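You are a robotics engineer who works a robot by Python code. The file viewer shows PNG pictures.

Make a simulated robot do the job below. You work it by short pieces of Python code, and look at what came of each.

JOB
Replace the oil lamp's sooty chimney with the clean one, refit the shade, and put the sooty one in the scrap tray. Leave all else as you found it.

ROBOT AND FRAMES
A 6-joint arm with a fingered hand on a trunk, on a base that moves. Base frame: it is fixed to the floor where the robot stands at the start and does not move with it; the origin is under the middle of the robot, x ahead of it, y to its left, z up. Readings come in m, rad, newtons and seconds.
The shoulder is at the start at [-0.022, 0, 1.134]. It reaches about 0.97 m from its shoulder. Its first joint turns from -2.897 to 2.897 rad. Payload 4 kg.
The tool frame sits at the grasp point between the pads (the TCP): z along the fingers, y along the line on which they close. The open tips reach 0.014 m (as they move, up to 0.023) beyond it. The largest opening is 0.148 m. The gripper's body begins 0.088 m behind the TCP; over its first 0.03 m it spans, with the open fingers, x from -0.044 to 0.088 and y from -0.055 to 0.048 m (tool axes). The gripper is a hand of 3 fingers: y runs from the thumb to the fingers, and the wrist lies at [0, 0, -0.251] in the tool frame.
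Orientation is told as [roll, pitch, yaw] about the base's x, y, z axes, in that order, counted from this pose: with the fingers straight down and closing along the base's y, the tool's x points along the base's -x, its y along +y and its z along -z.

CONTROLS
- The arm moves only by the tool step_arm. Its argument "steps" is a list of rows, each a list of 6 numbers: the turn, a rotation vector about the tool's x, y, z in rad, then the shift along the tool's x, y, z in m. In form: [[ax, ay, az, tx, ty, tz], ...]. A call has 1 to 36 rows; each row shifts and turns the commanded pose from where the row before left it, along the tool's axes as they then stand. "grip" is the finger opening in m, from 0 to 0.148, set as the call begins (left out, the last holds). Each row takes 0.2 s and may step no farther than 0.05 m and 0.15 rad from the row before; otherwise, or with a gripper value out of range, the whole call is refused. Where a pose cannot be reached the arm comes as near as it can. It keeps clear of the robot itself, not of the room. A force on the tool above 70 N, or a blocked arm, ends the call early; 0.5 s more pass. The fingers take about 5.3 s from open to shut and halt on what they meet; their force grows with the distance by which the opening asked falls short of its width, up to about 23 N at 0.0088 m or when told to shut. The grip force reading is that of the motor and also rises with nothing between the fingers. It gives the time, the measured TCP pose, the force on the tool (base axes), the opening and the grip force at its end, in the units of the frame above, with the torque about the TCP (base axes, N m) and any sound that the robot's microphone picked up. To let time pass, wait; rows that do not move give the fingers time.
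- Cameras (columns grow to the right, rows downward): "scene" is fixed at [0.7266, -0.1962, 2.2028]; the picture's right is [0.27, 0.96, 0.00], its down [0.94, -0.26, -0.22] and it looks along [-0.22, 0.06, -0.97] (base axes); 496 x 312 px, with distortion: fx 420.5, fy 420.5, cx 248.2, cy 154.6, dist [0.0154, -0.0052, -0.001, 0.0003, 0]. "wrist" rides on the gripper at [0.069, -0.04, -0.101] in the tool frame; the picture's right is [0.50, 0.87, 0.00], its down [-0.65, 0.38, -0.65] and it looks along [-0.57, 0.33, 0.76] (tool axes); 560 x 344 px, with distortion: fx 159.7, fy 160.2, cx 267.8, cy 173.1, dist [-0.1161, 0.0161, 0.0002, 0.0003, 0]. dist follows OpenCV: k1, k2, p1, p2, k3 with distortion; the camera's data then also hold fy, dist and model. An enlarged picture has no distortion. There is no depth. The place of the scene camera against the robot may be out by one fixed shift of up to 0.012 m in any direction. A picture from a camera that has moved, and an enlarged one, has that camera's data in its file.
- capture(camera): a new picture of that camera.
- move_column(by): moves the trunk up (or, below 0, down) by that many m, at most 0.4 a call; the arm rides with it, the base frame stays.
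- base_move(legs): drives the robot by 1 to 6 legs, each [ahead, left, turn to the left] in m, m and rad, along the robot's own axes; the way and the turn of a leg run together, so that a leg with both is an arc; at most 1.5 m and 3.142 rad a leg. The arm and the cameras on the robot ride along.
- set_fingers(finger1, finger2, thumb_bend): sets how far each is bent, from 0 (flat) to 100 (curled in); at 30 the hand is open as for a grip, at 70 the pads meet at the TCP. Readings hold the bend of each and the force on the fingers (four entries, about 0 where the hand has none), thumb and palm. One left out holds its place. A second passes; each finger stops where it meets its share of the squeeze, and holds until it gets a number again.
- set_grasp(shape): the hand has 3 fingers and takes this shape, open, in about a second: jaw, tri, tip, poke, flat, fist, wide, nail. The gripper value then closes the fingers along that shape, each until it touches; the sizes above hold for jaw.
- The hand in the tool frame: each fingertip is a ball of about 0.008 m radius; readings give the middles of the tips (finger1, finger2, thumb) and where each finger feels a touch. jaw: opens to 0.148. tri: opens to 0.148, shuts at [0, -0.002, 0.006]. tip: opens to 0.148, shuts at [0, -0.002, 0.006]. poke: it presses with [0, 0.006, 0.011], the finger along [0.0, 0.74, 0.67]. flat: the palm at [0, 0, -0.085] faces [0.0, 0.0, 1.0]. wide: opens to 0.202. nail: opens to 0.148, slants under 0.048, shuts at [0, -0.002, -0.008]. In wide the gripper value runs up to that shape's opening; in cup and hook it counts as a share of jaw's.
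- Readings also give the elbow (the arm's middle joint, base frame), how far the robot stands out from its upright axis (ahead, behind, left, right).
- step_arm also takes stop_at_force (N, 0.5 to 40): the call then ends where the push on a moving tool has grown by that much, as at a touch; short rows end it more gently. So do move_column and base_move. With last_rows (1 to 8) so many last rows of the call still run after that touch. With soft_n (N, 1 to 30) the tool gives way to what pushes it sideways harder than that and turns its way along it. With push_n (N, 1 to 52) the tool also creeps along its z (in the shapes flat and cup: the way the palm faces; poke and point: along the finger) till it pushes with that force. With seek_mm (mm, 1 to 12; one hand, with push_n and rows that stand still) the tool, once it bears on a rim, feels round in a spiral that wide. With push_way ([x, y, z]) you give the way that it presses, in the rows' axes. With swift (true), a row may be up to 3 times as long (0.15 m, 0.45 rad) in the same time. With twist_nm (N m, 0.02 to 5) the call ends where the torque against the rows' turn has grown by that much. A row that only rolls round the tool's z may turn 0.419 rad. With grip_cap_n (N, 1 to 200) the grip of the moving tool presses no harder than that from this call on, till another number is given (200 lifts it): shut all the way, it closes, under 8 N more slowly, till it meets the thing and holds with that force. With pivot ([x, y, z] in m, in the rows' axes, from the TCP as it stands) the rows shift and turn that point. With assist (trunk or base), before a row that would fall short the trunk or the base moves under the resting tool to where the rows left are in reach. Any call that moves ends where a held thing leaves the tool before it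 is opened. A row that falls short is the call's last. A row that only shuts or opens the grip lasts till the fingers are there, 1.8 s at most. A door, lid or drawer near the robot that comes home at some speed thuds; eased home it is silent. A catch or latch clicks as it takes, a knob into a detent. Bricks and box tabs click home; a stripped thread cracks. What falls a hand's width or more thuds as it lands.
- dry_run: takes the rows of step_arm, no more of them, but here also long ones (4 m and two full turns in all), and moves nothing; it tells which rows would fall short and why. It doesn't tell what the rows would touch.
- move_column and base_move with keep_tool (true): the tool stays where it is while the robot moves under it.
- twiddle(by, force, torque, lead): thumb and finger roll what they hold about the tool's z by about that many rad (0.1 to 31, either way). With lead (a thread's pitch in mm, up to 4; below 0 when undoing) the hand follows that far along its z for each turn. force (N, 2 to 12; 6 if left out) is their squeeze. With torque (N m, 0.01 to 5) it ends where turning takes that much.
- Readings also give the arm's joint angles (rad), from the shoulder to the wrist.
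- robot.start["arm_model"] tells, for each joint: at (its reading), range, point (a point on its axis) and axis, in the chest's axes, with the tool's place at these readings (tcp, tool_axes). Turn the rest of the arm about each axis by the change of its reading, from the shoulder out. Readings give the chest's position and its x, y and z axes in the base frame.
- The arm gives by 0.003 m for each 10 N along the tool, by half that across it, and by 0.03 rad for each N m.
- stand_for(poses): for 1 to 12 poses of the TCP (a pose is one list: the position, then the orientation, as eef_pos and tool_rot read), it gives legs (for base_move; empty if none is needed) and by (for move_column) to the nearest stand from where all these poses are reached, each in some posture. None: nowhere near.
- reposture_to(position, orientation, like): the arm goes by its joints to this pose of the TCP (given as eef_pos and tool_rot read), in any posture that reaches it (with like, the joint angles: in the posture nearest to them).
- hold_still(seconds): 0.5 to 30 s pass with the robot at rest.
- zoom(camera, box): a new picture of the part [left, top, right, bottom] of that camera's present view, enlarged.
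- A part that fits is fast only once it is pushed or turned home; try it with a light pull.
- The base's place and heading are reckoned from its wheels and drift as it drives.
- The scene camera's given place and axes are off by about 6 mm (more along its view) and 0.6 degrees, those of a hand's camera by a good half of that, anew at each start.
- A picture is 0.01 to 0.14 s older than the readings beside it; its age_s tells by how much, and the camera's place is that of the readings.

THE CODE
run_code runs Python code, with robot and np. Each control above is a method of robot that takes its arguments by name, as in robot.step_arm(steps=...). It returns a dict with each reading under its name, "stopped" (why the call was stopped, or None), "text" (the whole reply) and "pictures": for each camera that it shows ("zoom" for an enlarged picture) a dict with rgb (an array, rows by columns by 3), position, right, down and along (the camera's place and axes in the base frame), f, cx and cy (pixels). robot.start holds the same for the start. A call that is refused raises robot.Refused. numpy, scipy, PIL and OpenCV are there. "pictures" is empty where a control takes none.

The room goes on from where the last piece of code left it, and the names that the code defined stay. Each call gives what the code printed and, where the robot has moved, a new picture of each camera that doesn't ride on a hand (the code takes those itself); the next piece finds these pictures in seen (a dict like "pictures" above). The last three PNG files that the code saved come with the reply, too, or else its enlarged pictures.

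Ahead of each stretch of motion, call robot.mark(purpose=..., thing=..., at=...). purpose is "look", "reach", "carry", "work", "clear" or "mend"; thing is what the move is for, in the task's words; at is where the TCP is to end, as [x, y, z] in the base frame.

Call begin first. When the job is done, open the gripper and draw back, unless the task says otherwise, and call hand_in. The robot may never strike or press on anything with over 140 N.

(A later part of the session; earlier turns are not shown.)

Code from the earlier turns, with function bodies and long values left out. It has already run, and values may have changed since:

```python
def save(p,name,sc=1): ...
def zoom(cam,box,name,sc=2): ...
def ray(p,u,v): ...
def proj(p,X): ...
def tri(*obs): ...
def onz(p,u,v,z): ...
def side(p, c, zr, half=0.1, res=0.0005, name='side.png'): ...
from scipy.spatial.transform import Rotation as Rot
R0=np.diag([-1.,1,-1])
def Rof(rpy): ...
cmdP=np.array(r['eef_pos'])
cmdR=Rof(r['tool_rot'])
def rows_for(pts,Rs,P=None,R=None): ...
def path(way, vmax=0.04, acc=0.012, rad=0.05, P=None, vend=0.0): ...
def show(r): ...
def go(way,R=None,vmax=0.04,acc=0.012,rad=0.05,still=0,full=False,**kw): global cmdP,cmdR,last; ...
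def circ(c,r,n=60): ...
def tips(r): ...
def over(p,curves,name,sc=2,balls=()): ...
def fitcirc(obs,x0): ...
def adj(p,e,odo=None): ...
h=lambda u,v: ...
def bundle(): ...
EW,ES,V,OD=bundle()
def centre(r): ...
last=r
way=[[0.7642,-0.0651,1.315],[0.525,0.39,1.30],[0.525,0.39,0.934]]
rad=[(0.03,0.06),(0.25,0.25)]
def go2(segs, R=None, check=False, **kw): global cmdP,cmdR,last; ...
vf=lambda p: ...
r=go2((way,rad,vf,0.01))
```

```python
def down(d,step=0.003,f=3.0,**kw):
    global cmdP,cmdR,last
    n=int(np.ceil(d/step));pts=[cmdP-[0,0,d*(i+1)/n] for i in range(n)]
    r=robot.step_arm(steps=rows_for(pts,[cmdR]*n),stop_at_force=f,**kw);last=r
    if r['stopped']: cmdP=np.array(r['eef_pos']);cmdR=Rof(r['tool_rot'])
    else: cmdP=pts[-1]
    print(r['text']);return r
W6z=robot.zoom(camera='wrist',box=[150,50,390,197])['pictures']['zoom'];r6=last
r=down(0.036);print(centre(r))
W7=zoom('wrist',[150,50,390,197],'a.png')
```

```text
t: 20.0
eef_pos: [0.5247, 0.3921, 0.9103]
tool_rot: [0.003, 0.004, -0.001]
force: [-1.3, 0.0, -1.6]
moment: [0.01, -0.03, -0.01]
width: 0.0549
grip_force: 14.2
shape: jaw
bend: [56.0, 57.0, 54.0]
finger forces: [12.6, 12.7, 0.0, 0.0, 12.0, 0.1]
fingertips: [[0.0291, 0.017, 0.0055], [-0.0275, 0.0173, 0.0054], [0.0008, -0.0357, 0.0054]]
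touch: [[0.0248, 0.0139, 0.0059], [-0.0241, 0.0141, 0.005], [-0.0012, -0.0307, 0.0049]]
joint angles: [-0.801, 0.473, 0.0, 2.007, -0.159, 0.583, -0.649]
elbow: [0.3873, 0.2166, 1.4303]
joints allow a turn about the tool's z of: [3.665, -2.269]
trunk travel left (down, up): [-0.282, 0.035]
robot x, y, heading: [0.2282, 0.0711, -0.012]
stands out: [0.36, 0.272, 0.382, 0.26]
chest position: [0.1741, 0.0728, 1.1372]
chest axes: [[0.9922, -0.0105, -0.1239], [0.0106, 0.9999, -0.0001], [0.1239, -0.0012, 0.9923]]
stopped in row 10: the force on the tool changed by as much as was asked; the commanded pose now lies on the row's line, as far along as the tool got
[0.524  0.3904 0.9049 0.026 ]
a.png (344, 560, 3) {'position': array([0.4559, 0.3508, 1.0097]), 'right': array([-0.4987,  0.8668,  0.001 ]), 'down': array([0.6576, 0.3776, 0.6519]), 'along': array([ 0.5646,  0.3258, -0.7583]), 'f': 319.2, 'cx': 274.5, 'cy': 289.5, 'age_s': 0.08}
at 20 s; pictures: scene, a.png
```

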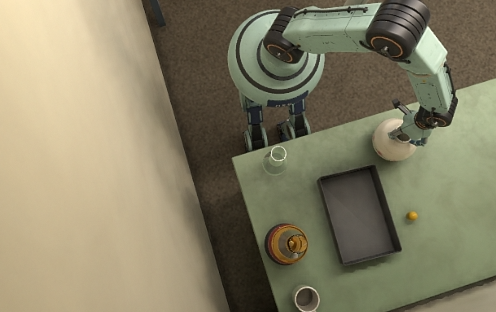

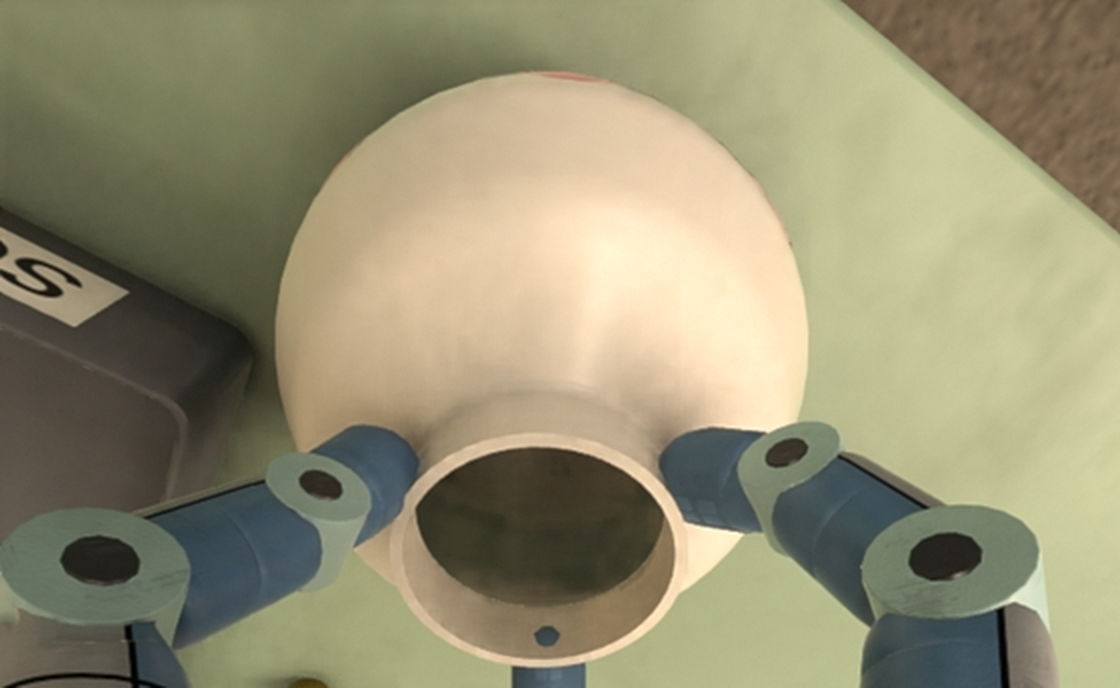

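```python
cmdP=np.array([0.525,0.39,last['eef_pos'][2]]);cmdR=R0.copy();parkCmd=cmdP.copy();rPark=last
def down(d,step=0.003,f=3.0,**kw):
    global cmdP,cmdR,last
    n=int(np.ceil(abs(d)/step));pts=[cmdP-[0,0,d*(i+1)/n] for i in range(n)]
    r=robot.step_arm(steps=rows_for(pts,[cmdR]*n),stop_at_force=f,**kw);last=r
    if r['stopped']: cmdP=np.r_[cmdP[:2],r['eef_pos'][2]]
    else: cmdP=pts[-1]
    print(r['text']);return r
robot.mark(purpose='clear',thing='shade',at=[0.525,0.39,0.95])
r=robot.step_arm(steps=[[0]*6],grip=0.082);last=r;show(r);r8=r
W8=zoom('wrist',[150,50,390,197],'a.png')
robot.mark(purpose='reach',thing='sooty chimney',at=[0.7638,-0.066,1.10])
way=[[0.525,0.39,1.19],[0.7638,-0.0658,1.19],[0.7638,-0.0658,1.10]]
rad=[(0.23,0.22),(0.09,0.05)]
vf=lambda p: 0.02 if np.hypot(p[0]-0.764,p[1]+0.065)<0.03 else 0.045
r=go2((way,rad,vf,0.012));r9=r
W9=zoom('wrist',[170,100,370,223],'b.png')
over(adj(W9,EW),[circ(V['top'][:3],V['top'][3])],'b.png',balls=tips(last))
W9g=zoom('wrist',[198,50,338,136],'c.png')
```

```text
{'t': 21.2, 'stopped': None, 'eef_pos': [0.524, 0.3901, 0.9104], 'tool_rot': [0.003, 0.004, -0.001], 'force': [-0.3, 0.0, -0.8], 'moment': [0.01, -0.02, 0.01], 'width': 0.0814, 'grip_force': 0.1, 'finger forces': [0.0, 0.0, 0.1, 0.2, 0.0, 0.0], 'fingertips': [[0.0427, 0.0253, 0.0059], [-0.0429, 0.0259, 0.0067], [0.0008, -0.0487, 0.0059]]}
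a.png (344, 560, 3) {'position': array([0.4561, 0.3499, 1.0115]), 'right': array([-0.4978,  0.8673,  0.0016]), 'down': array([0.6584, 0.3767, 0.6516]), 'along': array([ 0.5646,  0.3254, -0.7586]), 'f': 319.2, 'cx': 274.5, 'cy': 289.5, 'age_s': 0.084}
24 rows; cmd [ 0.7638 -0.0658  1.1   ]
{'t': 26.4, 'stopped': None, 'eef_pos': [0.7627, -0.0666, 1.0984], 'tool_rot': [0.001, 0.002, -0.001], 'force': [-0.3, 0.2, 0.7], 'moment': [-0.01, 0.02, 0.04], 'width': 0.0815, 'grip_force': 0.0, 'finger forces': [0.0, 0.0, 0.1, 0.1, 0.0, 0.0], 'fingertips': [[0.0427, 0.0253, 0.0059], [-0.0429, 0.0259, 0.0067], [0.0008, -0.0487, 0.0059]]}
b.png (344, 560, 3) {'position': array([ 0.6945, -0.1056,  1.1988]), 'right': array([-4.997e-01,  8.662e-01, -8.000e-04]), 'down': array([0.6563, 0.3792, 0.6523]), 'along': array([ 0.5652,  0.3255, -0.758 ]), 'f': 414.3, 'cx': 273.3, 'cy': 205.4, 'age_s': 0.103}
c.png (344, 560, 3) {'position': array([ 0.6945, -0.1056,  1.1988]), 'right': array([-4.997e-01,  8.662e-01, -8.000e-04]), 'down': array([0.6563, 0.3792, 0.6523]), 'along': array([ 0.5652,  0.3255, -0.758 ]), 'f': 555.8, 'cx': 279.5, 'cy': 473.3, 'age_s': 0.103}
at 26 s; pictures: scene, a.png, b.png, c.png
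```

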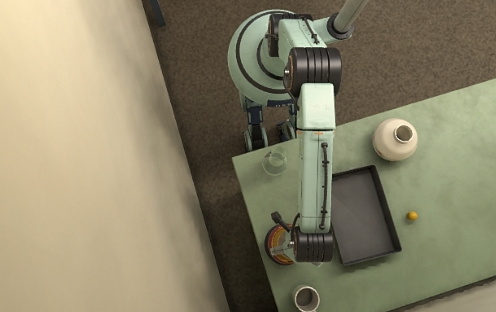

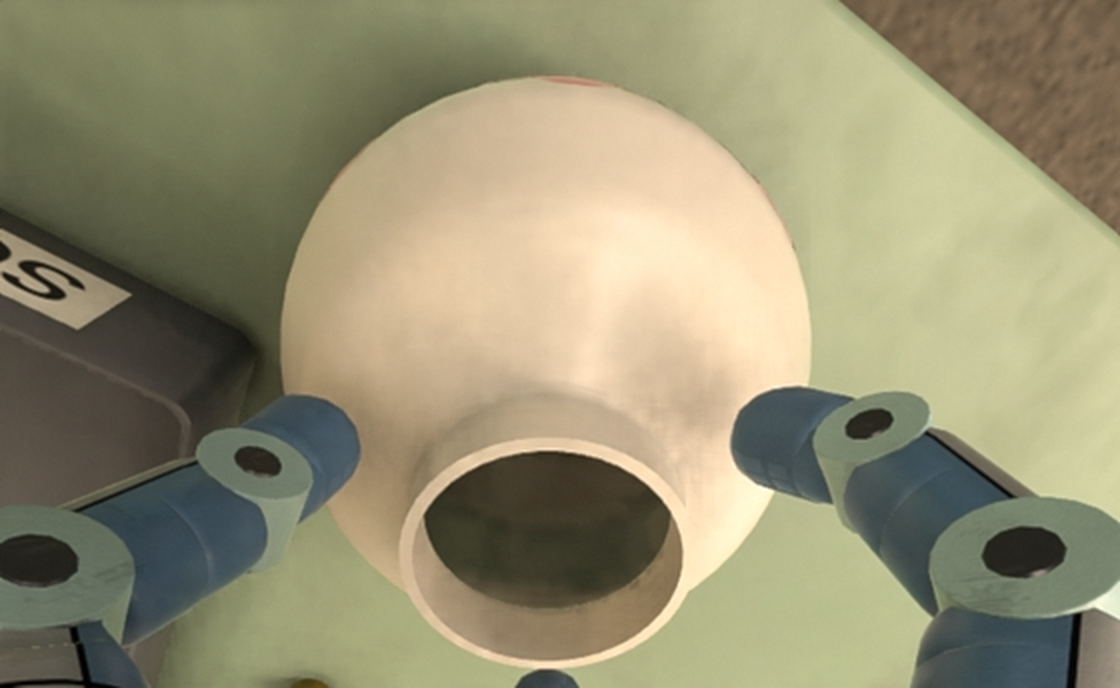

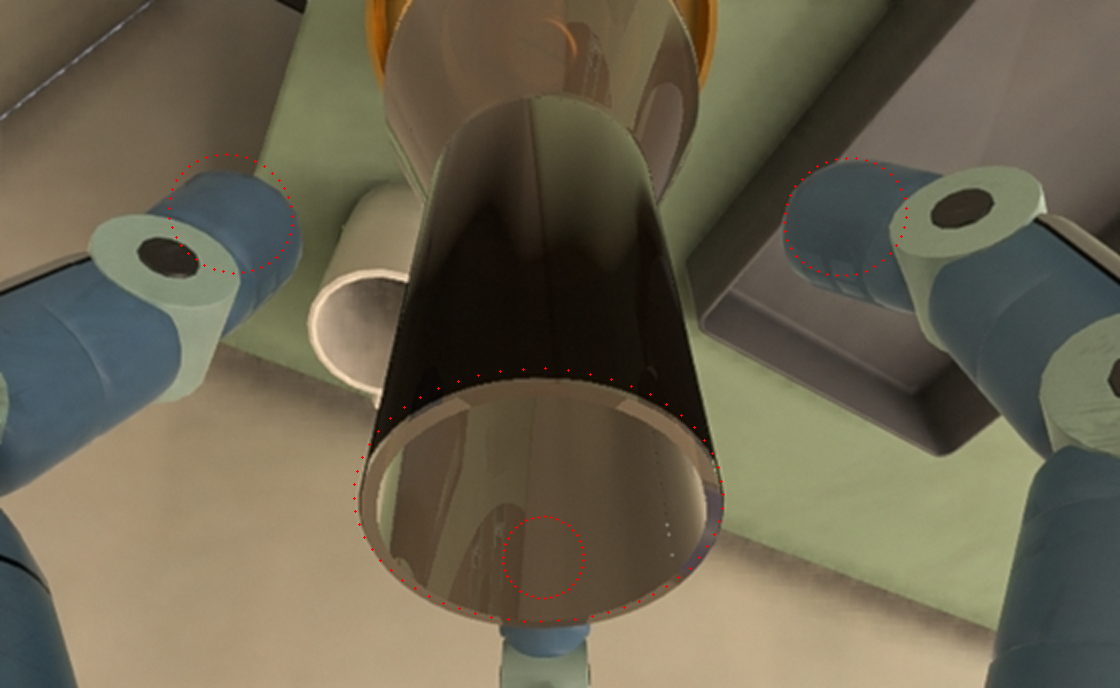

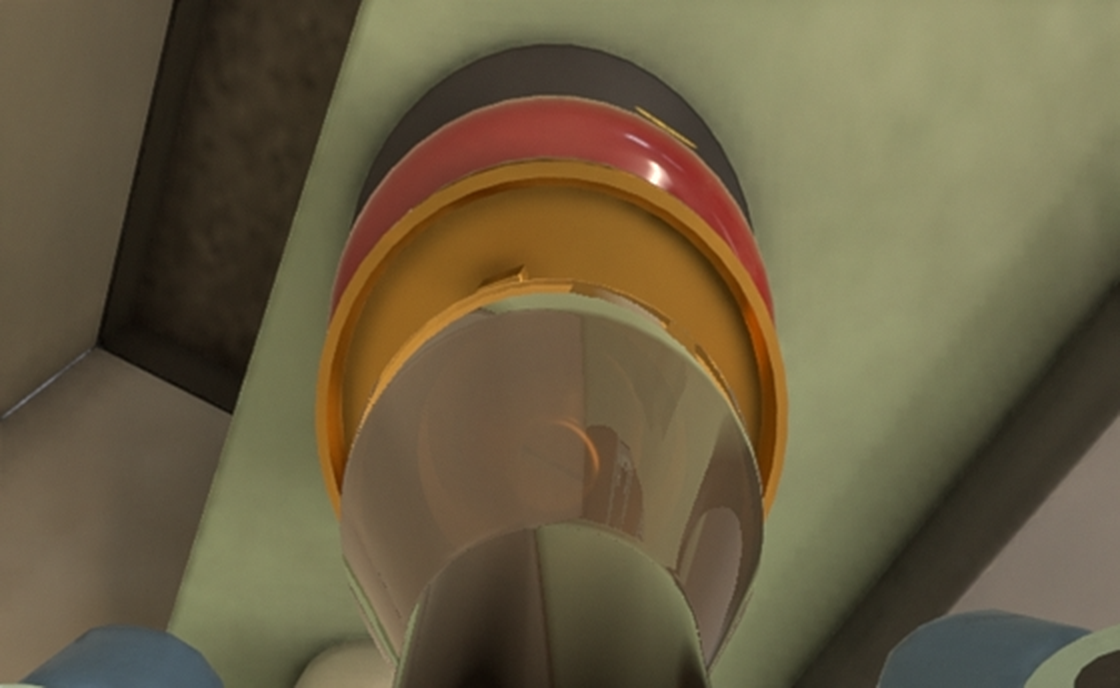

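```python
r=robot.step_arm(steps=[[0]*6],grip=0.0,grip_cap_n=14);last=r;show(r);print(centre(r));rC=r;chimCmd=cmdP.copy()
W10=robot.zoom(camera='wrist',box=[170,100,370,223])['pictures']['zoom']
W10g=zoom('wrist',[198,50,338,136],'a.png')
robot.mark(purpose='work',thing='sooty chimney',at=list(cmdP+[0,0,0.03]))
r=down(-0.03,step=0.004,f=9);print(centre(r))
W11g=zoom('wrist',[198,50,338,136],'b.png')
W11=zoom('wrist',[170,100,370,223],'c.png')
```

```text
{'t': 28.7, 'stopped': None, 'eef_pos': [0.7628, -0.0666, 1.0982], 'tool_rot': [-0.001, 0.001, -0.003], 'force': [0.6, 0.3, 0.0], 'moment': [-0.01, 0.0, -0.03], 'width': 0.0423, 'grip_force': 14.2, 'finger forces': [11.8, 11.2, 0.0, 0.1, 11.3, 0.1], 'fingertips': [[0.0258, 0.0137, 0.0055], [-0.0251, 0.0146, 0.005], [0.0004, -0.0279, 0.0061]]}
[ 0.7627 -0.0658  1.0927  0.0207]
a.png (344, 560, 3) {'position': array([ 0.6945, -0.1055,  1.1986]), 'right': array([-0.4997,  0.8662, -0.0012]), 'down': array([0.6561, 0.3794, 0.6524]), 'along': array([ 0.5655,  0.3252, -0.7579]), 'f': 555.8, 'cx': 279.5, 'cy': 473.3, 'age_s': 0.078}
t: 30.7
eef_pos: [0.7633, -0.0646, 1.1295]
tool_rot: [-0.001, 0.001, -0.003]
force: [0.1, 0.5, -1.0]
moment: [0.06, 0.0, -0.03]
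width: 0.0423
grip_force: 13.5
shape: jaw
bend: [59.0, 59.0, 58.0]
finger forces: [11.7, 11.5, 0.0, 0.0, 11.3, 0.1]
fingertips: [[0.0258, 0.0137, 0.0055], [-0.0251, 0.014, 0.0051], [0.0004, -0.0279, 0.0061]]
touch: [[0.0212, 0.0098, 0.0057], [-0.0209, 0.0131, 0.0049], [-0.0007, -0.0226, 0.0047]]
joint angles: [0.248, 0.442, 0.0, 1.26, 0.03, 1.319, -1.833]
elbow: [0.4313, 0.0226, 1.4312]
joints allow a turn about the tool's z of: [4.712, -1.047]
trunk travel left (down, up): [-0.282, 0.035]
robot x, y, heading: [0.2282, 0.0711, -0.012]
stands out: [0.602, 0.272, 0.352, 0.26]
chest position: [0.1741, 0.0727, 1.1373]
chest axes: [[0.9922, -0.0105, -0.1239], [0.0106, 0.9999, 0.0], [0.1239, -0.0013, 0.9923]]
[ 0.763  -0.0639  1.1239  0.0206]
b.png (344, 560, 3) {'position': array([ 0.6948, -0.1054,  1.2295]), 'right': array([-0.499 ,  0.8666, -0.0018]), 'down': array([0.6558, 0.3789, 0.653 ]), 'along': array([ 0.5665,  0.3246, -0.7574]), 'f': 555.8, 'cx': 279.5, 'cy': 473.3, 'age_s': 0.085}
c.png (344, 560, 3) {'position': array([ 0.6948, -0.1054,  1.2295]), 'right': array([-0.499 ,  0.8666, -0.0018]), 'down': array([0.6558, 0.3789, 0.653 ]), 'along': array([ 0.5665,  0.3246, -0.7574]), 'f': 414.3, 'cx': 273.3, 'cy': 205.4, 'age_s': 0.085}
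at 31 s; pictures: scene, a.png, b.png, c.png
```

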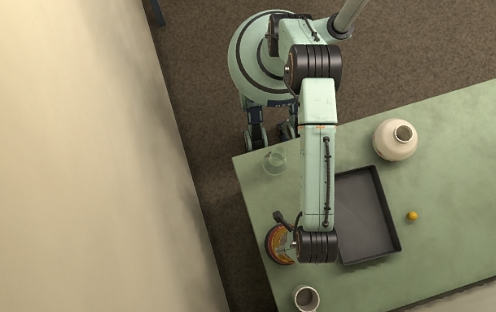

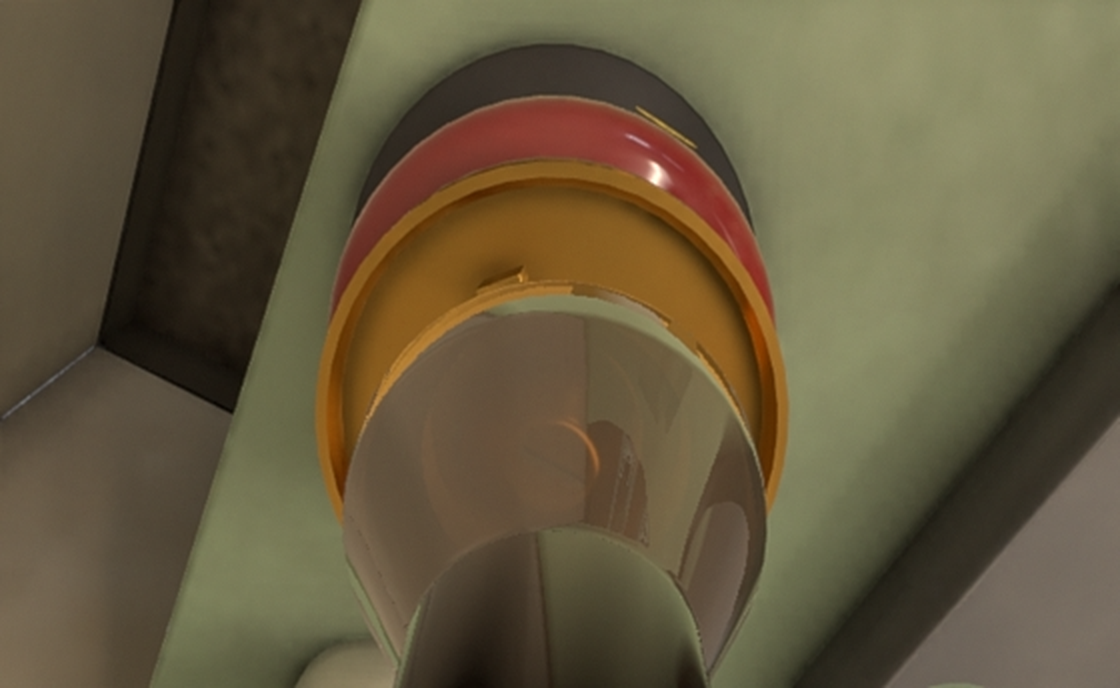

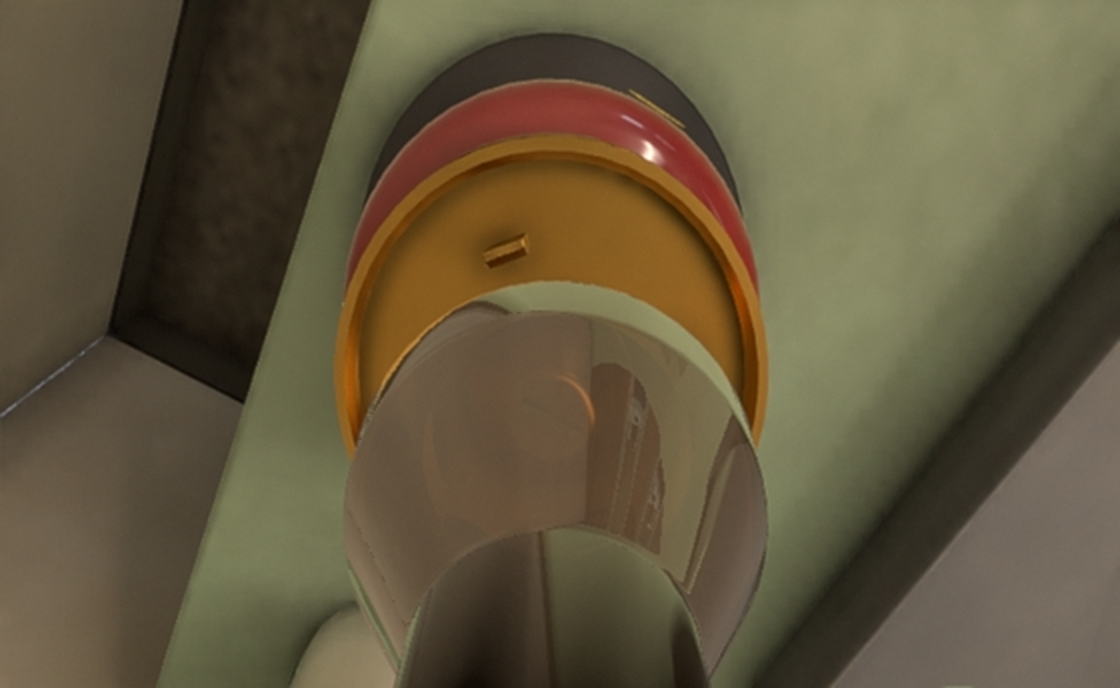

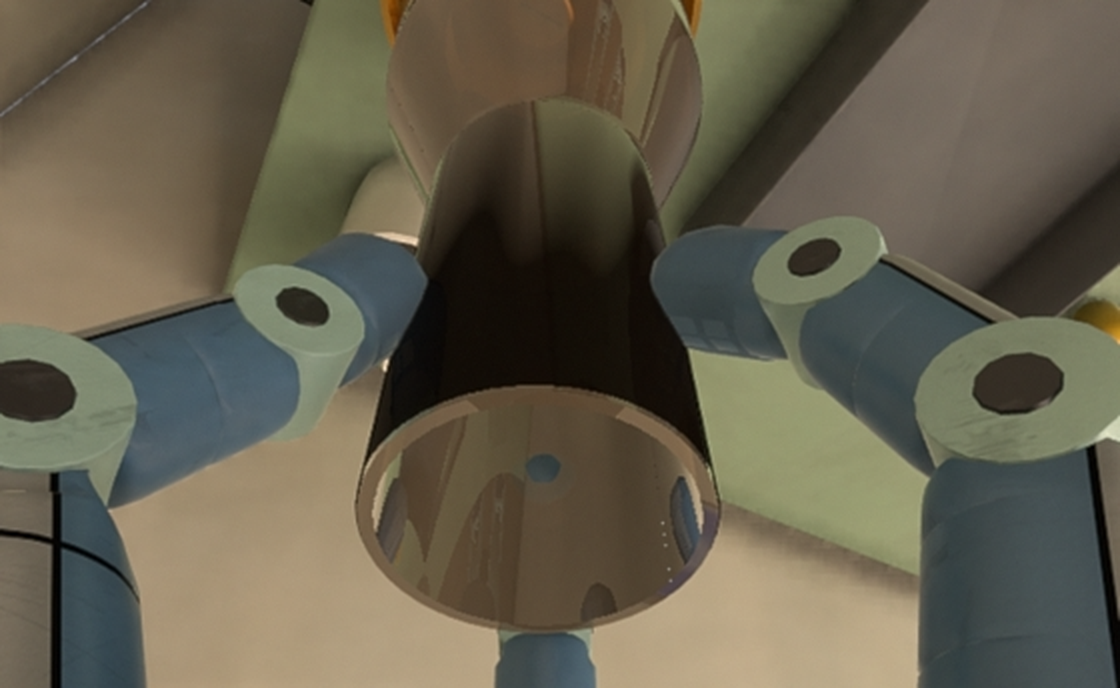

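```python
robot.mark(purpose='carry',thing='sooty chimney',at=[0.505,0.17,0.949])
way=[[cmdP[0],cmdP[1],1.18],[0.505,0.17,1.12],[0.505,0.17,0.962]]
rad=[(0.03,0.05),(0.12,0.11)]
vf=lambda p: 0.02 if np.hypot(p[0]-0.764,p[1]+0.065)<0.02 else 0.04
r=go2((way,rad,vf,0.01))
if r and not r['stopped']:
    W12g=robot.zoom(camera='wrist',box=[198,50,338,136])['pictures']['zoom']
    r=down(0.024,step=0.0025,f=2.5);print(centre(r))
    W13g=zoom('wrist',[198,50,338,136],'a.png')
    Z13=zoom('scene',[250,215,334,268],'b.png')
    Z14=zoom('scene',[234,110,374,198],'c.png')
```

```text
18 rows; cmd [0.505 0.17  0.962]
{'t': 34.7, 'stopped': None, 'eef_pos': [0.5037, 0.1703, 0.9585], 'tool_rot': [-0.001, 0.002, -0.003], 'force': [-0.5, 0.5, -1.3], 'moment': [-0.01, -0.03, 0.0], 'width': 0.0429, 'grip_force': 14.0, 'finger forces': [11.9, 12.1, 0.0, 0.0, 13.4, 0.0], 'fingertips': [[0.0258, 0.0137, 0.0055], [-0.0251, 0.014, 0.0051], [0.0, -0.0277, 0.005]]}
t: 36.7
eef_pos: [0.504, 0.1694, 0.9475]
tool_rot: [-0.001, 0.001, -0.003]
force: [-0.2, 0.5, 1.1]
moment: [0.02, 0.03, 0.0]
width: 0.0429
grip_force: 14.1
shape: jaw
bend: [59.0, 59.0, 58.0]
finger forces: [12.1, 12.1, 0.1, 0.1, 13.4, 0.0]
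fingertips: [[0.0258, 0.0137, 0.0055], [-0.0251, 0.014, 0.0051], [0.0, -0.0277, 0.005]]
touch: [[0.0205, 0.0099, 0.0059], [-0.0199, 0.0112, 0.0053], [-0.0016, -0.0235, 0.0052]]
joint angles: [-0.337, 0.117, 0.0, 2.436, -0.093, 0.475, -1.162]
elbow: [0.328, 0.0978, 1.487]
joints allow a turn about the tool's z of: [4.189, -1.745]
trunk travel left (down, up): [-0.282, 0.035]
robot x, y, heading: [0.2282, 0.0711, -0.012]
stands out: [0.34, 0.272, 0.352, 0.26]
chest position: [0.1741, 0.0728, 1.1372]
chest axes: [[0.9922, -0.0105, -0.1239], [0.0106, 0.9999, 0.0], [0.1239, -0.0013, 0.9923]]
stopped in row 8: the force on the tool changed by as much as was asked; the commanded pose now lies on the row's line, as far along as the tool got
[0.5037 0.1703 0.9423 0.0206]
a.png (344, 560, 3) {'position': array([0.4354, 0.1305, 1.0478]), 'right': array([-0.4991,  0.8665, -0.0016]), 'down': array([0.6556, 0.3789, 0.6532]), 'along': array([ 0.5666,  0.3249, -0.7572]), 'f': 555.8, 'cx': 279.5, 'cy': 473.3, 'age_s': 0.084}
b.png (312, 496, 3) {'position': array([ 0.7266, -0.1962,  2.2028]), 'right': array([0.2679, 0.9634, 0.    ]), 'down': array([ 0.9389, -0.2611, -0.2243]), 'along': array([-0.2161,  0.0601, -0.9745]), 'f': 2474.5, 'cx': -9.7, 'cy': -355.6, 'age_s': 0.091}
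c.png (312, 496, 3) {'position': array([ 0.7266, -0.1962,  2.2028]), 'right': array([0.2679, 0.9634, 0.    ]), 'down': array([ 0.9389, -0.2611, -0.2243]), 'along': array([-0.2161,  0.0601, -0.9745]), 'f': 1488.4, 'cx': 50.7, 'cy': 157.7, 'age_s': 0.091}
at 37 s; pictures: scene, a.png, b.png, c.png
```

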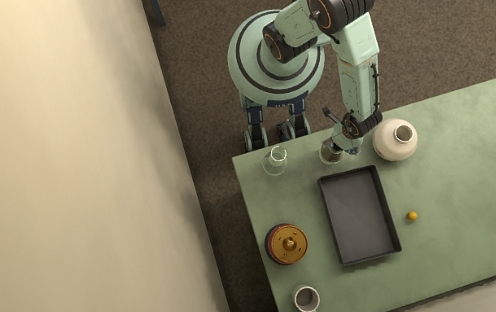

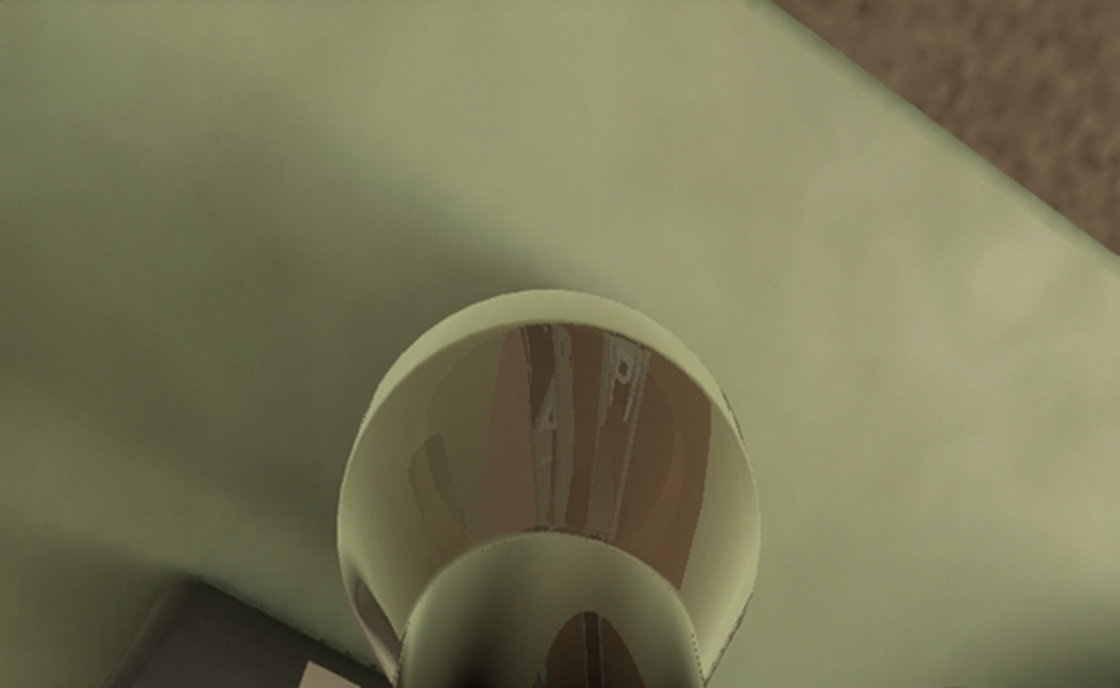

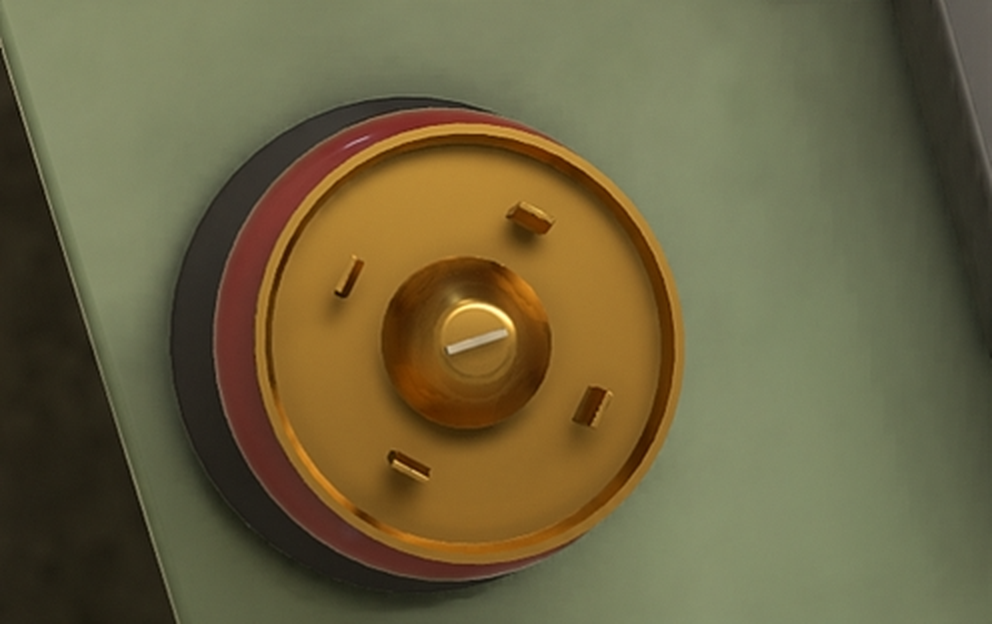

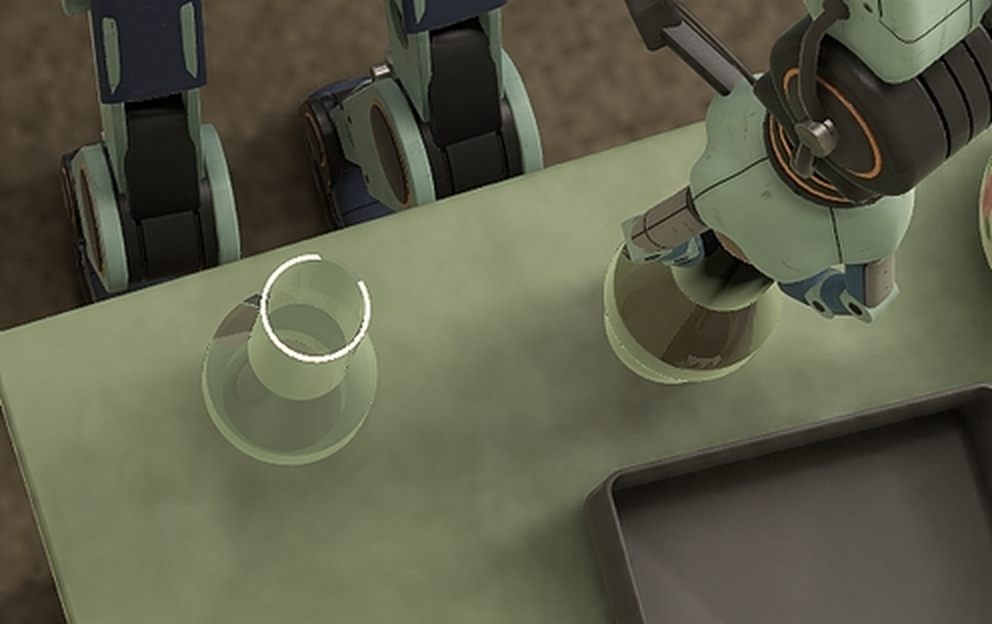

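```python
sootCmd=cmdP.copy();rSoot=last
robot.mark(purpose='clear',thing='sooty chimney',at=[0.505,0.17,1.01])
r=robot.step_arm(steps=[[0]*6],grip=0.078);last=r;show(r)
W14=zoom('wrist',[170,100,370,223],'a.png');r14=r
robot.mark(purpose='reach',thing='clean chimney',at=[0.496,-0.029,0.948])
way=[[0.505,0.17,1.035],[0.4962,-0.029,1.035],[0.4962,-0.029,0.978]]
r=go2((way,[(0.042,0.06),(0.06,0.042)],lambda p:0.035,0.01));r15=r
W15=zoom('wrist',[170,100,370,223],'b.png')
over(adj(W15,EW),[circ(V['clean'][:3],V['clean'][3])],'c.png',balls=tips(last))
```

```text
{'t': 37.9, 'stopped': None, 'eef_pos': [0.504, 0.1694, 0.9476], 'tool_rot': [-0.001, 0.001, -0.003], 'force': [-0.1, 0.2, -0.2], 'moment': [0.05, 0.05, -0.01], 'width': 0.0775, 'grip_force': 0.1, 'finger forces': [0.0, 0.1, 0.0, 0.0, 0.0, 0.0], 'fingertips': [[0.0398, 0.0238, 0.0061], [-0.0413, 0.0231, 0.0056], [0.0002, -0.047, 0.0063]]}
a.png (344, 560, 3) {'position': array([0.4354, 0.1305, 1.0478]), 'right': array([-0.4989,  0.8666, -0.0015]), 'down': array([0.6556, 0.3786, 0.6533]), 'along': array([ 0.5667,  0.325 , -0.7571]), 'f': 414.3, 'cx': 273.3, 'cy': 205.4, 'age_s': 0.088}
13 rows; cmd [ 0.4962 -0.029   0.978 ]
{'t': 40.8, 'stopped': None, 'eef_pos': [0.4942, -0.0296, 0.9771], 'tool_rot': [-0.001, 0.002, -0.003], 'force': [0.3, 0.1, 0.0], 'moment': [0.01, 0.01, -0.03], 'width': 0.0774, 'grip_force': 0.1, 'finger forces': [0.0, 0.1, 0.0, 0.0, 0.1, 0.0], 'fingertips': [[0.0398, 0.0238, 0.0061], [-0.0413, 0.0231, 0.0056], [0.0002, -0.047, 0.0063]]}
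b.png (344, 560, 3) {'position': array([ 0.4246, -0.0694,  1.0769]), 'right': array([-4.993e-01,  8.664e-01, -6.000e-04]), 'down': array([0.6566, 0.3789, 0.6522]), 'along': array([ 0.5653,  0.3252, -0.7581]), 'f': 414.3, 'cx': 273.3, 'cy': 205.4, 'age_s': 0.088}
at 41 s; pictures: scene, a.png, b.png, c.png
```

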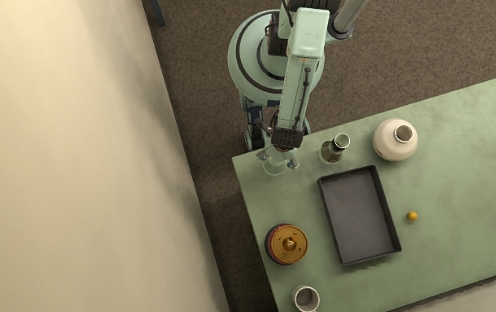

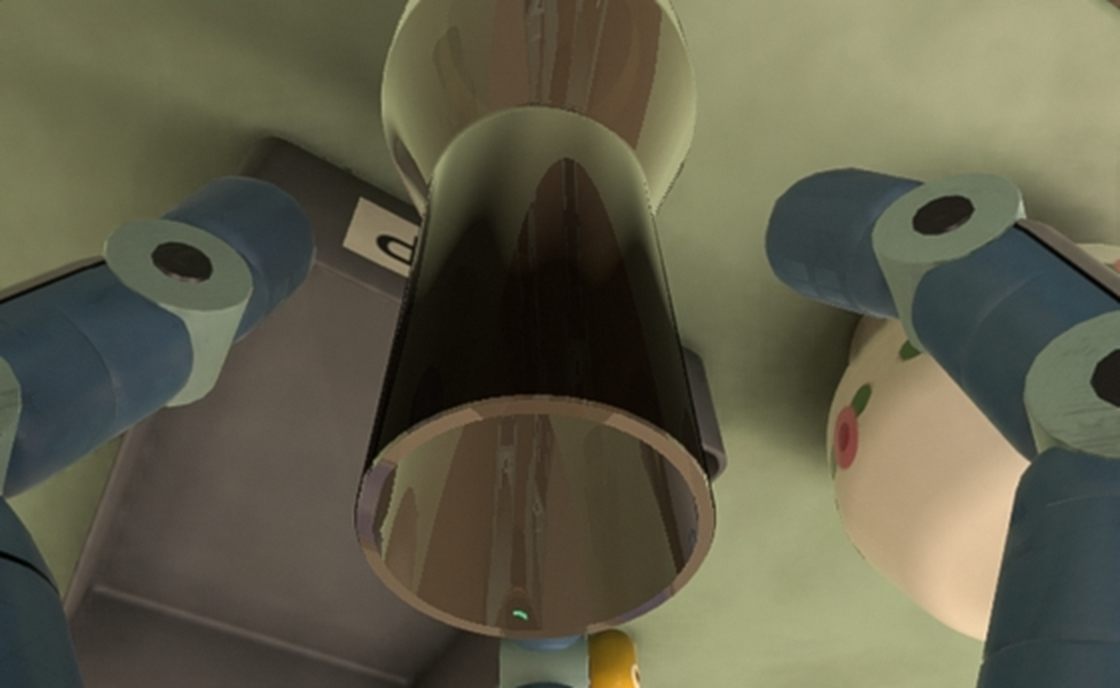

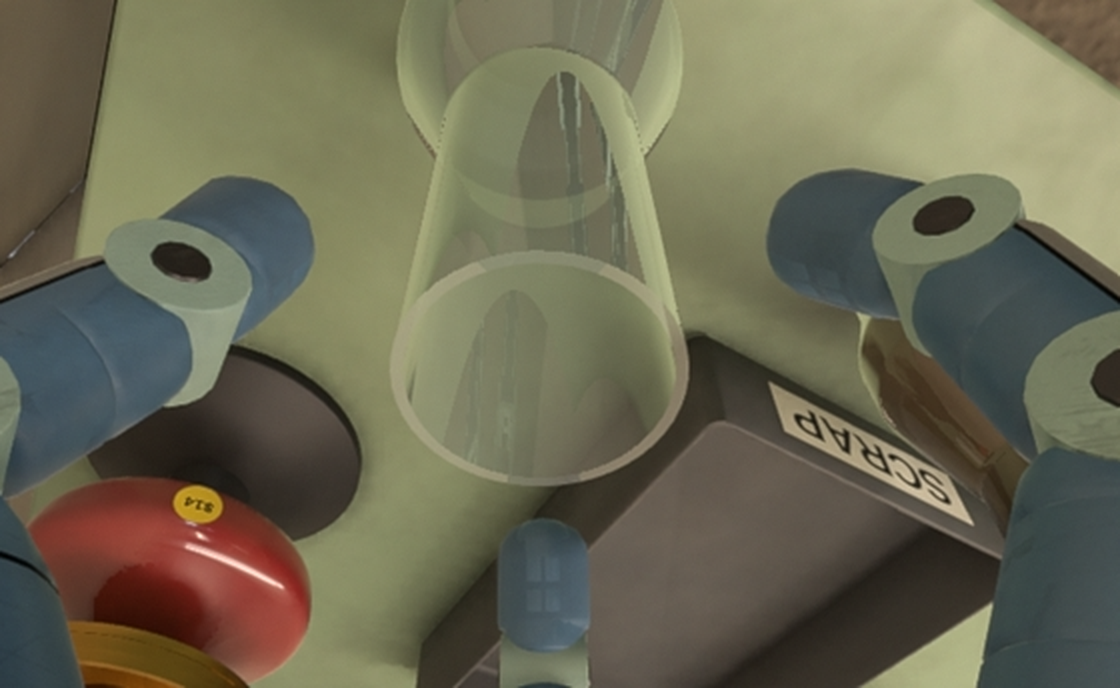

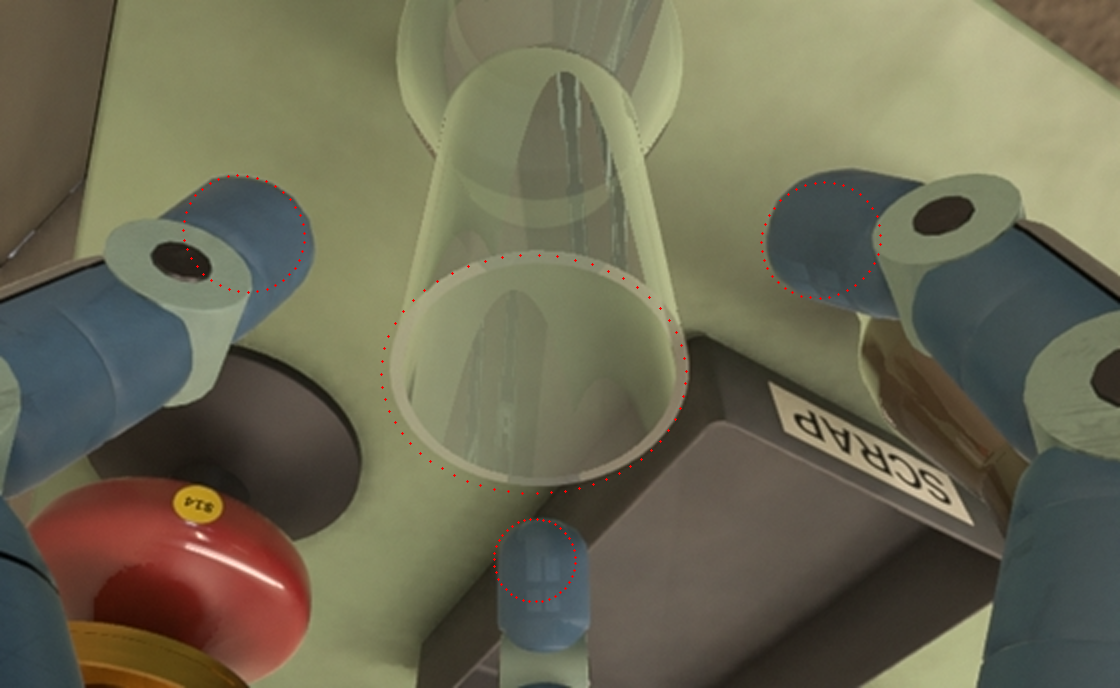

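```python
r=go([[0.4957,-0.029,0.9485]],vmax=0.015,acc=0.008)
W16=zoom('wrist',[170,100,370,223],'a.png');r16=r
W16g=robot.zoom(camera='wrist',box=[198,50,338,136])['pictures']['zoom']
r=robot.step_arm(steps=[[0]*6],grip=0.0,grip_cap_n=14);last=r;show(r);print(centre(r));rClean=r
W17=zoom('wrist',[170,100,370,223],'b.png')
W17g=zoom('wrist',[198,50,338,136],'c.png')
```

```text
4 rows; cmd [ 0.4957 -0.029   0.9485]
{'t': 41.9, 'stopped': None, 'eef_pos': [0.4965, -0.0297, 0.9485], 'tool_rot': [-0.001, 0.002, -0.003], 'force': [0.1, -0.2, 0.1], 'moment': [0.01, 0.02, -0.01], 'width': 0.0774, 'grip_force': 0.1, 'finger forces': [0.0, 0.0, 0.0, 0.0, 0.0, 0.1], 'fingertips': [[0.0398, 0.0238, 0.0061], [-0.0413, 0.0231, 0.0056], [0.0002, -0.047, 0.0063]]}
a.png (344, 560, 3) {'position': array([ 0.4264, -0.0691,  1.0492]), 'right': array([-4.987e-01,  8.668e-01, -7.000e-04]), 'down': array([0.657 , 0.3787, 0.6519]), 'along': array([ 0.5653,  0.3246, -0.7584]), 'f': 414.3, 'cx': 273.3, 'cy': 205.4, 'age_s': 0.092}
{'t': 44.2, 'stopped': None, 'eef_pos': [0.4963, -0.0296, 0.9484], 'tool_rot': [-0.001, 0.001, -0.003], 'force': [0.0, 0.5, 0.4], 'moment': [0.01, 0.03, 0.01], 'width': 0.0418, 'grip_force': 14.1, 'finger forces': [11.8, 11.5, 0.0, 0.0, 11.7, 0.1], 'fingertips': [[0.0246, 0.0149, 0.0063], [-0.0228, 0.0116, 0.0044], [0.0002, -0.0277, 0.0054]]}
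[ 0.4944 -0.03    0.943   0.0194]
b.png (344, 560, 3) {'position': array([ 0.4263, -0.069 ,  1.0491]), 'right': array([-0.4985,  0.8669, -0.0011]), 'down': array([0.6568, 0.3786, 0.6522]), 'along': array([ 0.5657,  0.3244, -0.7582]), 'f': 414.3, 'cx': 273.3, 'cy': 205.4, 'age_s': 0.101}
c.png (344, 560, 3) {'position': array([ 0.4263, -0.069 ,  1.0491]), 'right': array([-0.4985,  0.8669, -0.0011]), 'down': array([0.6568, 0.3786, 0.6522]), 'along': array([ 0.5657,  0.3244, -0.7582]), 'f': 555.8, 'cx': 279.5, 'cy': 473.3, 'age_s': 0.101}
at 44 s; pictures: scene, a.png, b.png, c.png
```

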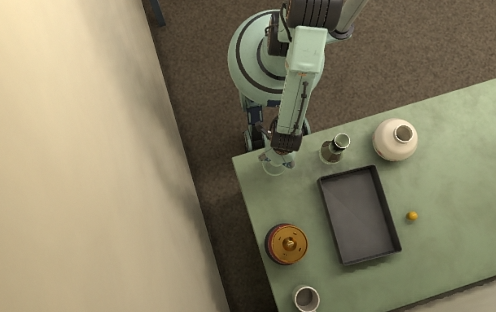

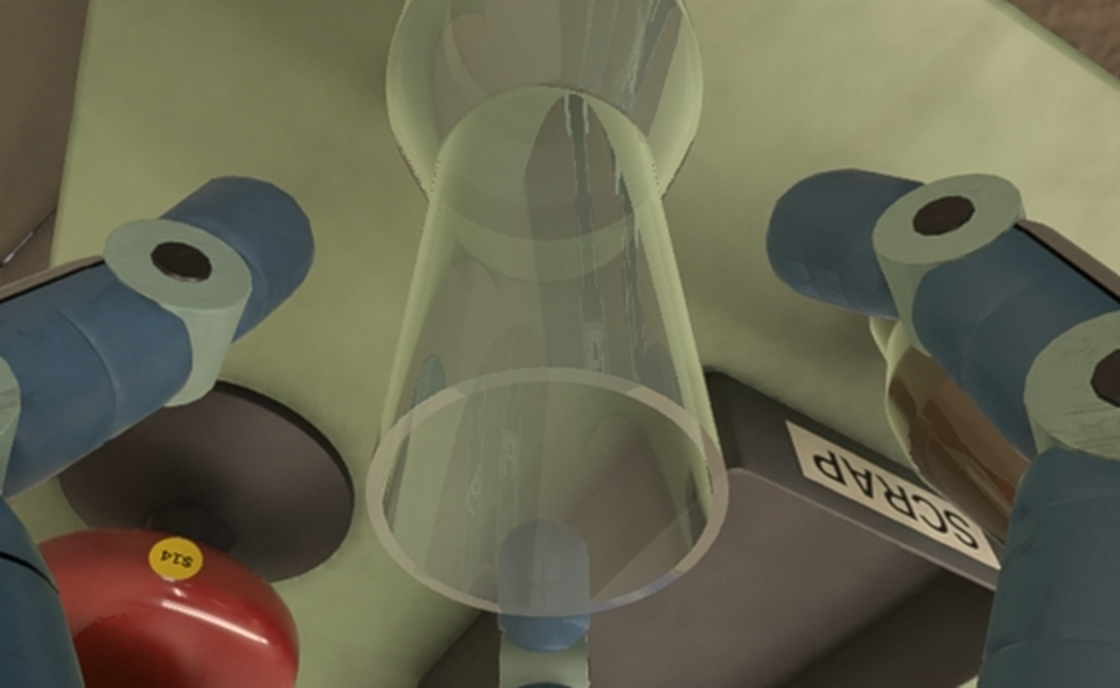

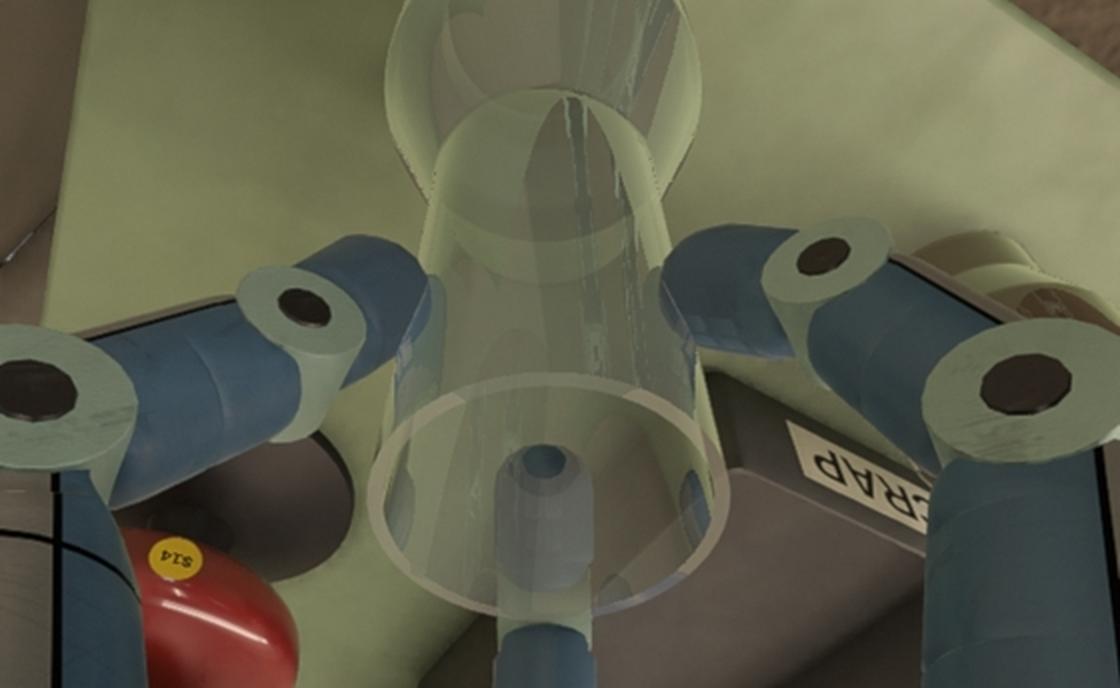

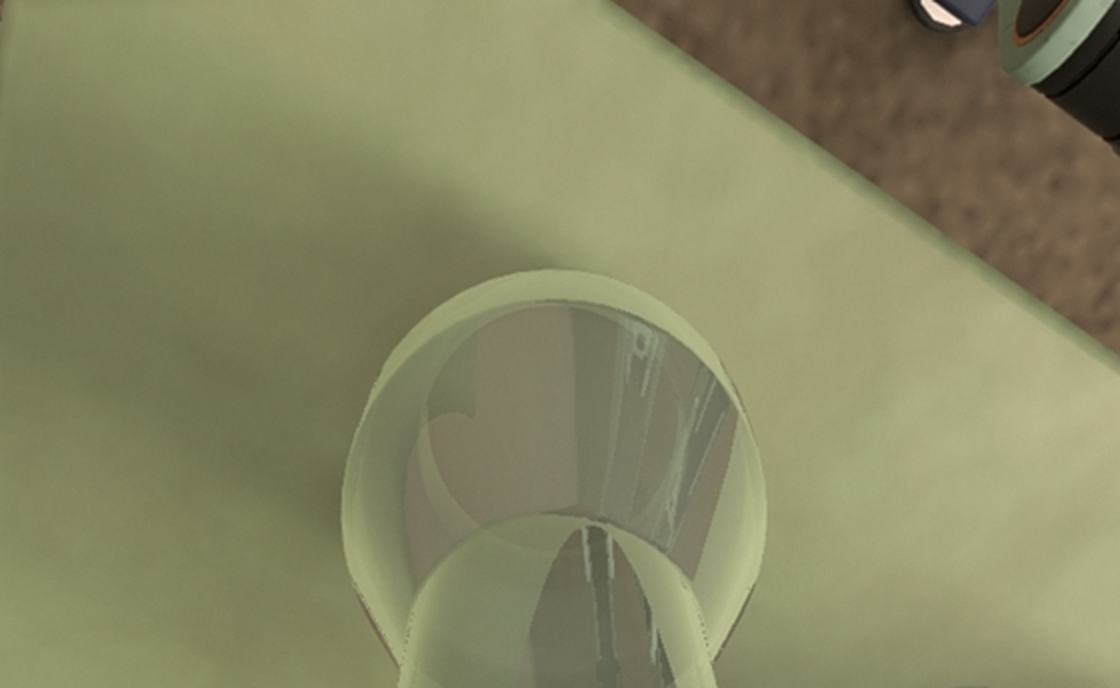

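```python
robot.mark(purpose='carry',thing='clean chimney',at=[0.7645,-0.0658,1.098])
way=[[cmdP[0],cmdP[1],1.18],[0.7648,-0.0658,1.18],[0.7648,-0.0658,1.132]]
vf=lambda p: 0.018 if np.hypot(p[0]-0.764,p[1]+0.065)<0.03 else 0.038
r=go2((way,[(0.19,0.13),(0.07,0.035)],vf,0.009));r18=r;print(centre(r))
W18g=zoom('wrist',[198,50,338,136],'a.png')
W18=zoom('wrist',[170,100,370,223],'b.png')
W18h=zoom('wrist',[221,64,315,122],'c.png')
```

```text
18 rows; cmd [ 0.7648 -0.0658  1.132 ]
{'t': 48.2, 'stopped': None, 'eef_pos': [0.7642, -0.066, 1.1319], 'tool_rot': [-0.001, 0.002, -0.003], 'force': [0.1, -0.1, -0.1], 'moment': [-0.02, 0.02, -0.01], 'width': 0.0417, 'grip_force': 13.8, 'finger forces': [12.9, 11.6, 0.0, 0.1, 11.8, 0.1], 'fingertips': [[0.0246, 0.0149, 0.0063], [-0.0228, 0.0116, 0.0044], [0.0002, -0.0277, 0.0054]]}
[ 0.7623 -0.0664  1.1265  0.0194]
a.png (344, 560, 3) {'position': array([ 0.6951, -0.1046,  1.2323]), 'right': array([-4.987e-01,  8.667e-01,  3.000e-04]), 'down': array([0.6571, 0.3779, 0.6522]), 'along': array([ 0.5652,  0.3255, -0.758 ]), 'f': 555.8, 'cx': 279.5, 'cy': 473.3, 'age_s': 0.082}
b.png (344, 560, 3) {'position': array([ 0.6951, -0.1046,  1.2323]), 'right': array([-4.987e-01,  8.667e-01,  3.000e-04]), 'down': array([0.6571, 0.3779, 0.6522]), 'along': array([ 0.5652,  0.3255, -0.758 ]), 'f': 414.3, 'cx': 273.3, 'cy': 205.4, 'age_s': 0.082}
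c.png (344, 560, 3) {'position': array([ 0.6951, -0.1046,  1.2323]), 'right': array([-4.987e-01,  8.667e-01,  3.000e-04]), 'down': array([0.6571, 0.3779, 0.6522]), 'along': array([ 0.5652,  0.3255, -0.758 ]), 'f': 843.7, 'cx': 278.9, 'cy': 616.1, 'age_s': 0.082}
at 48 s; pictures: scene, a.png, b.png, c.png
```

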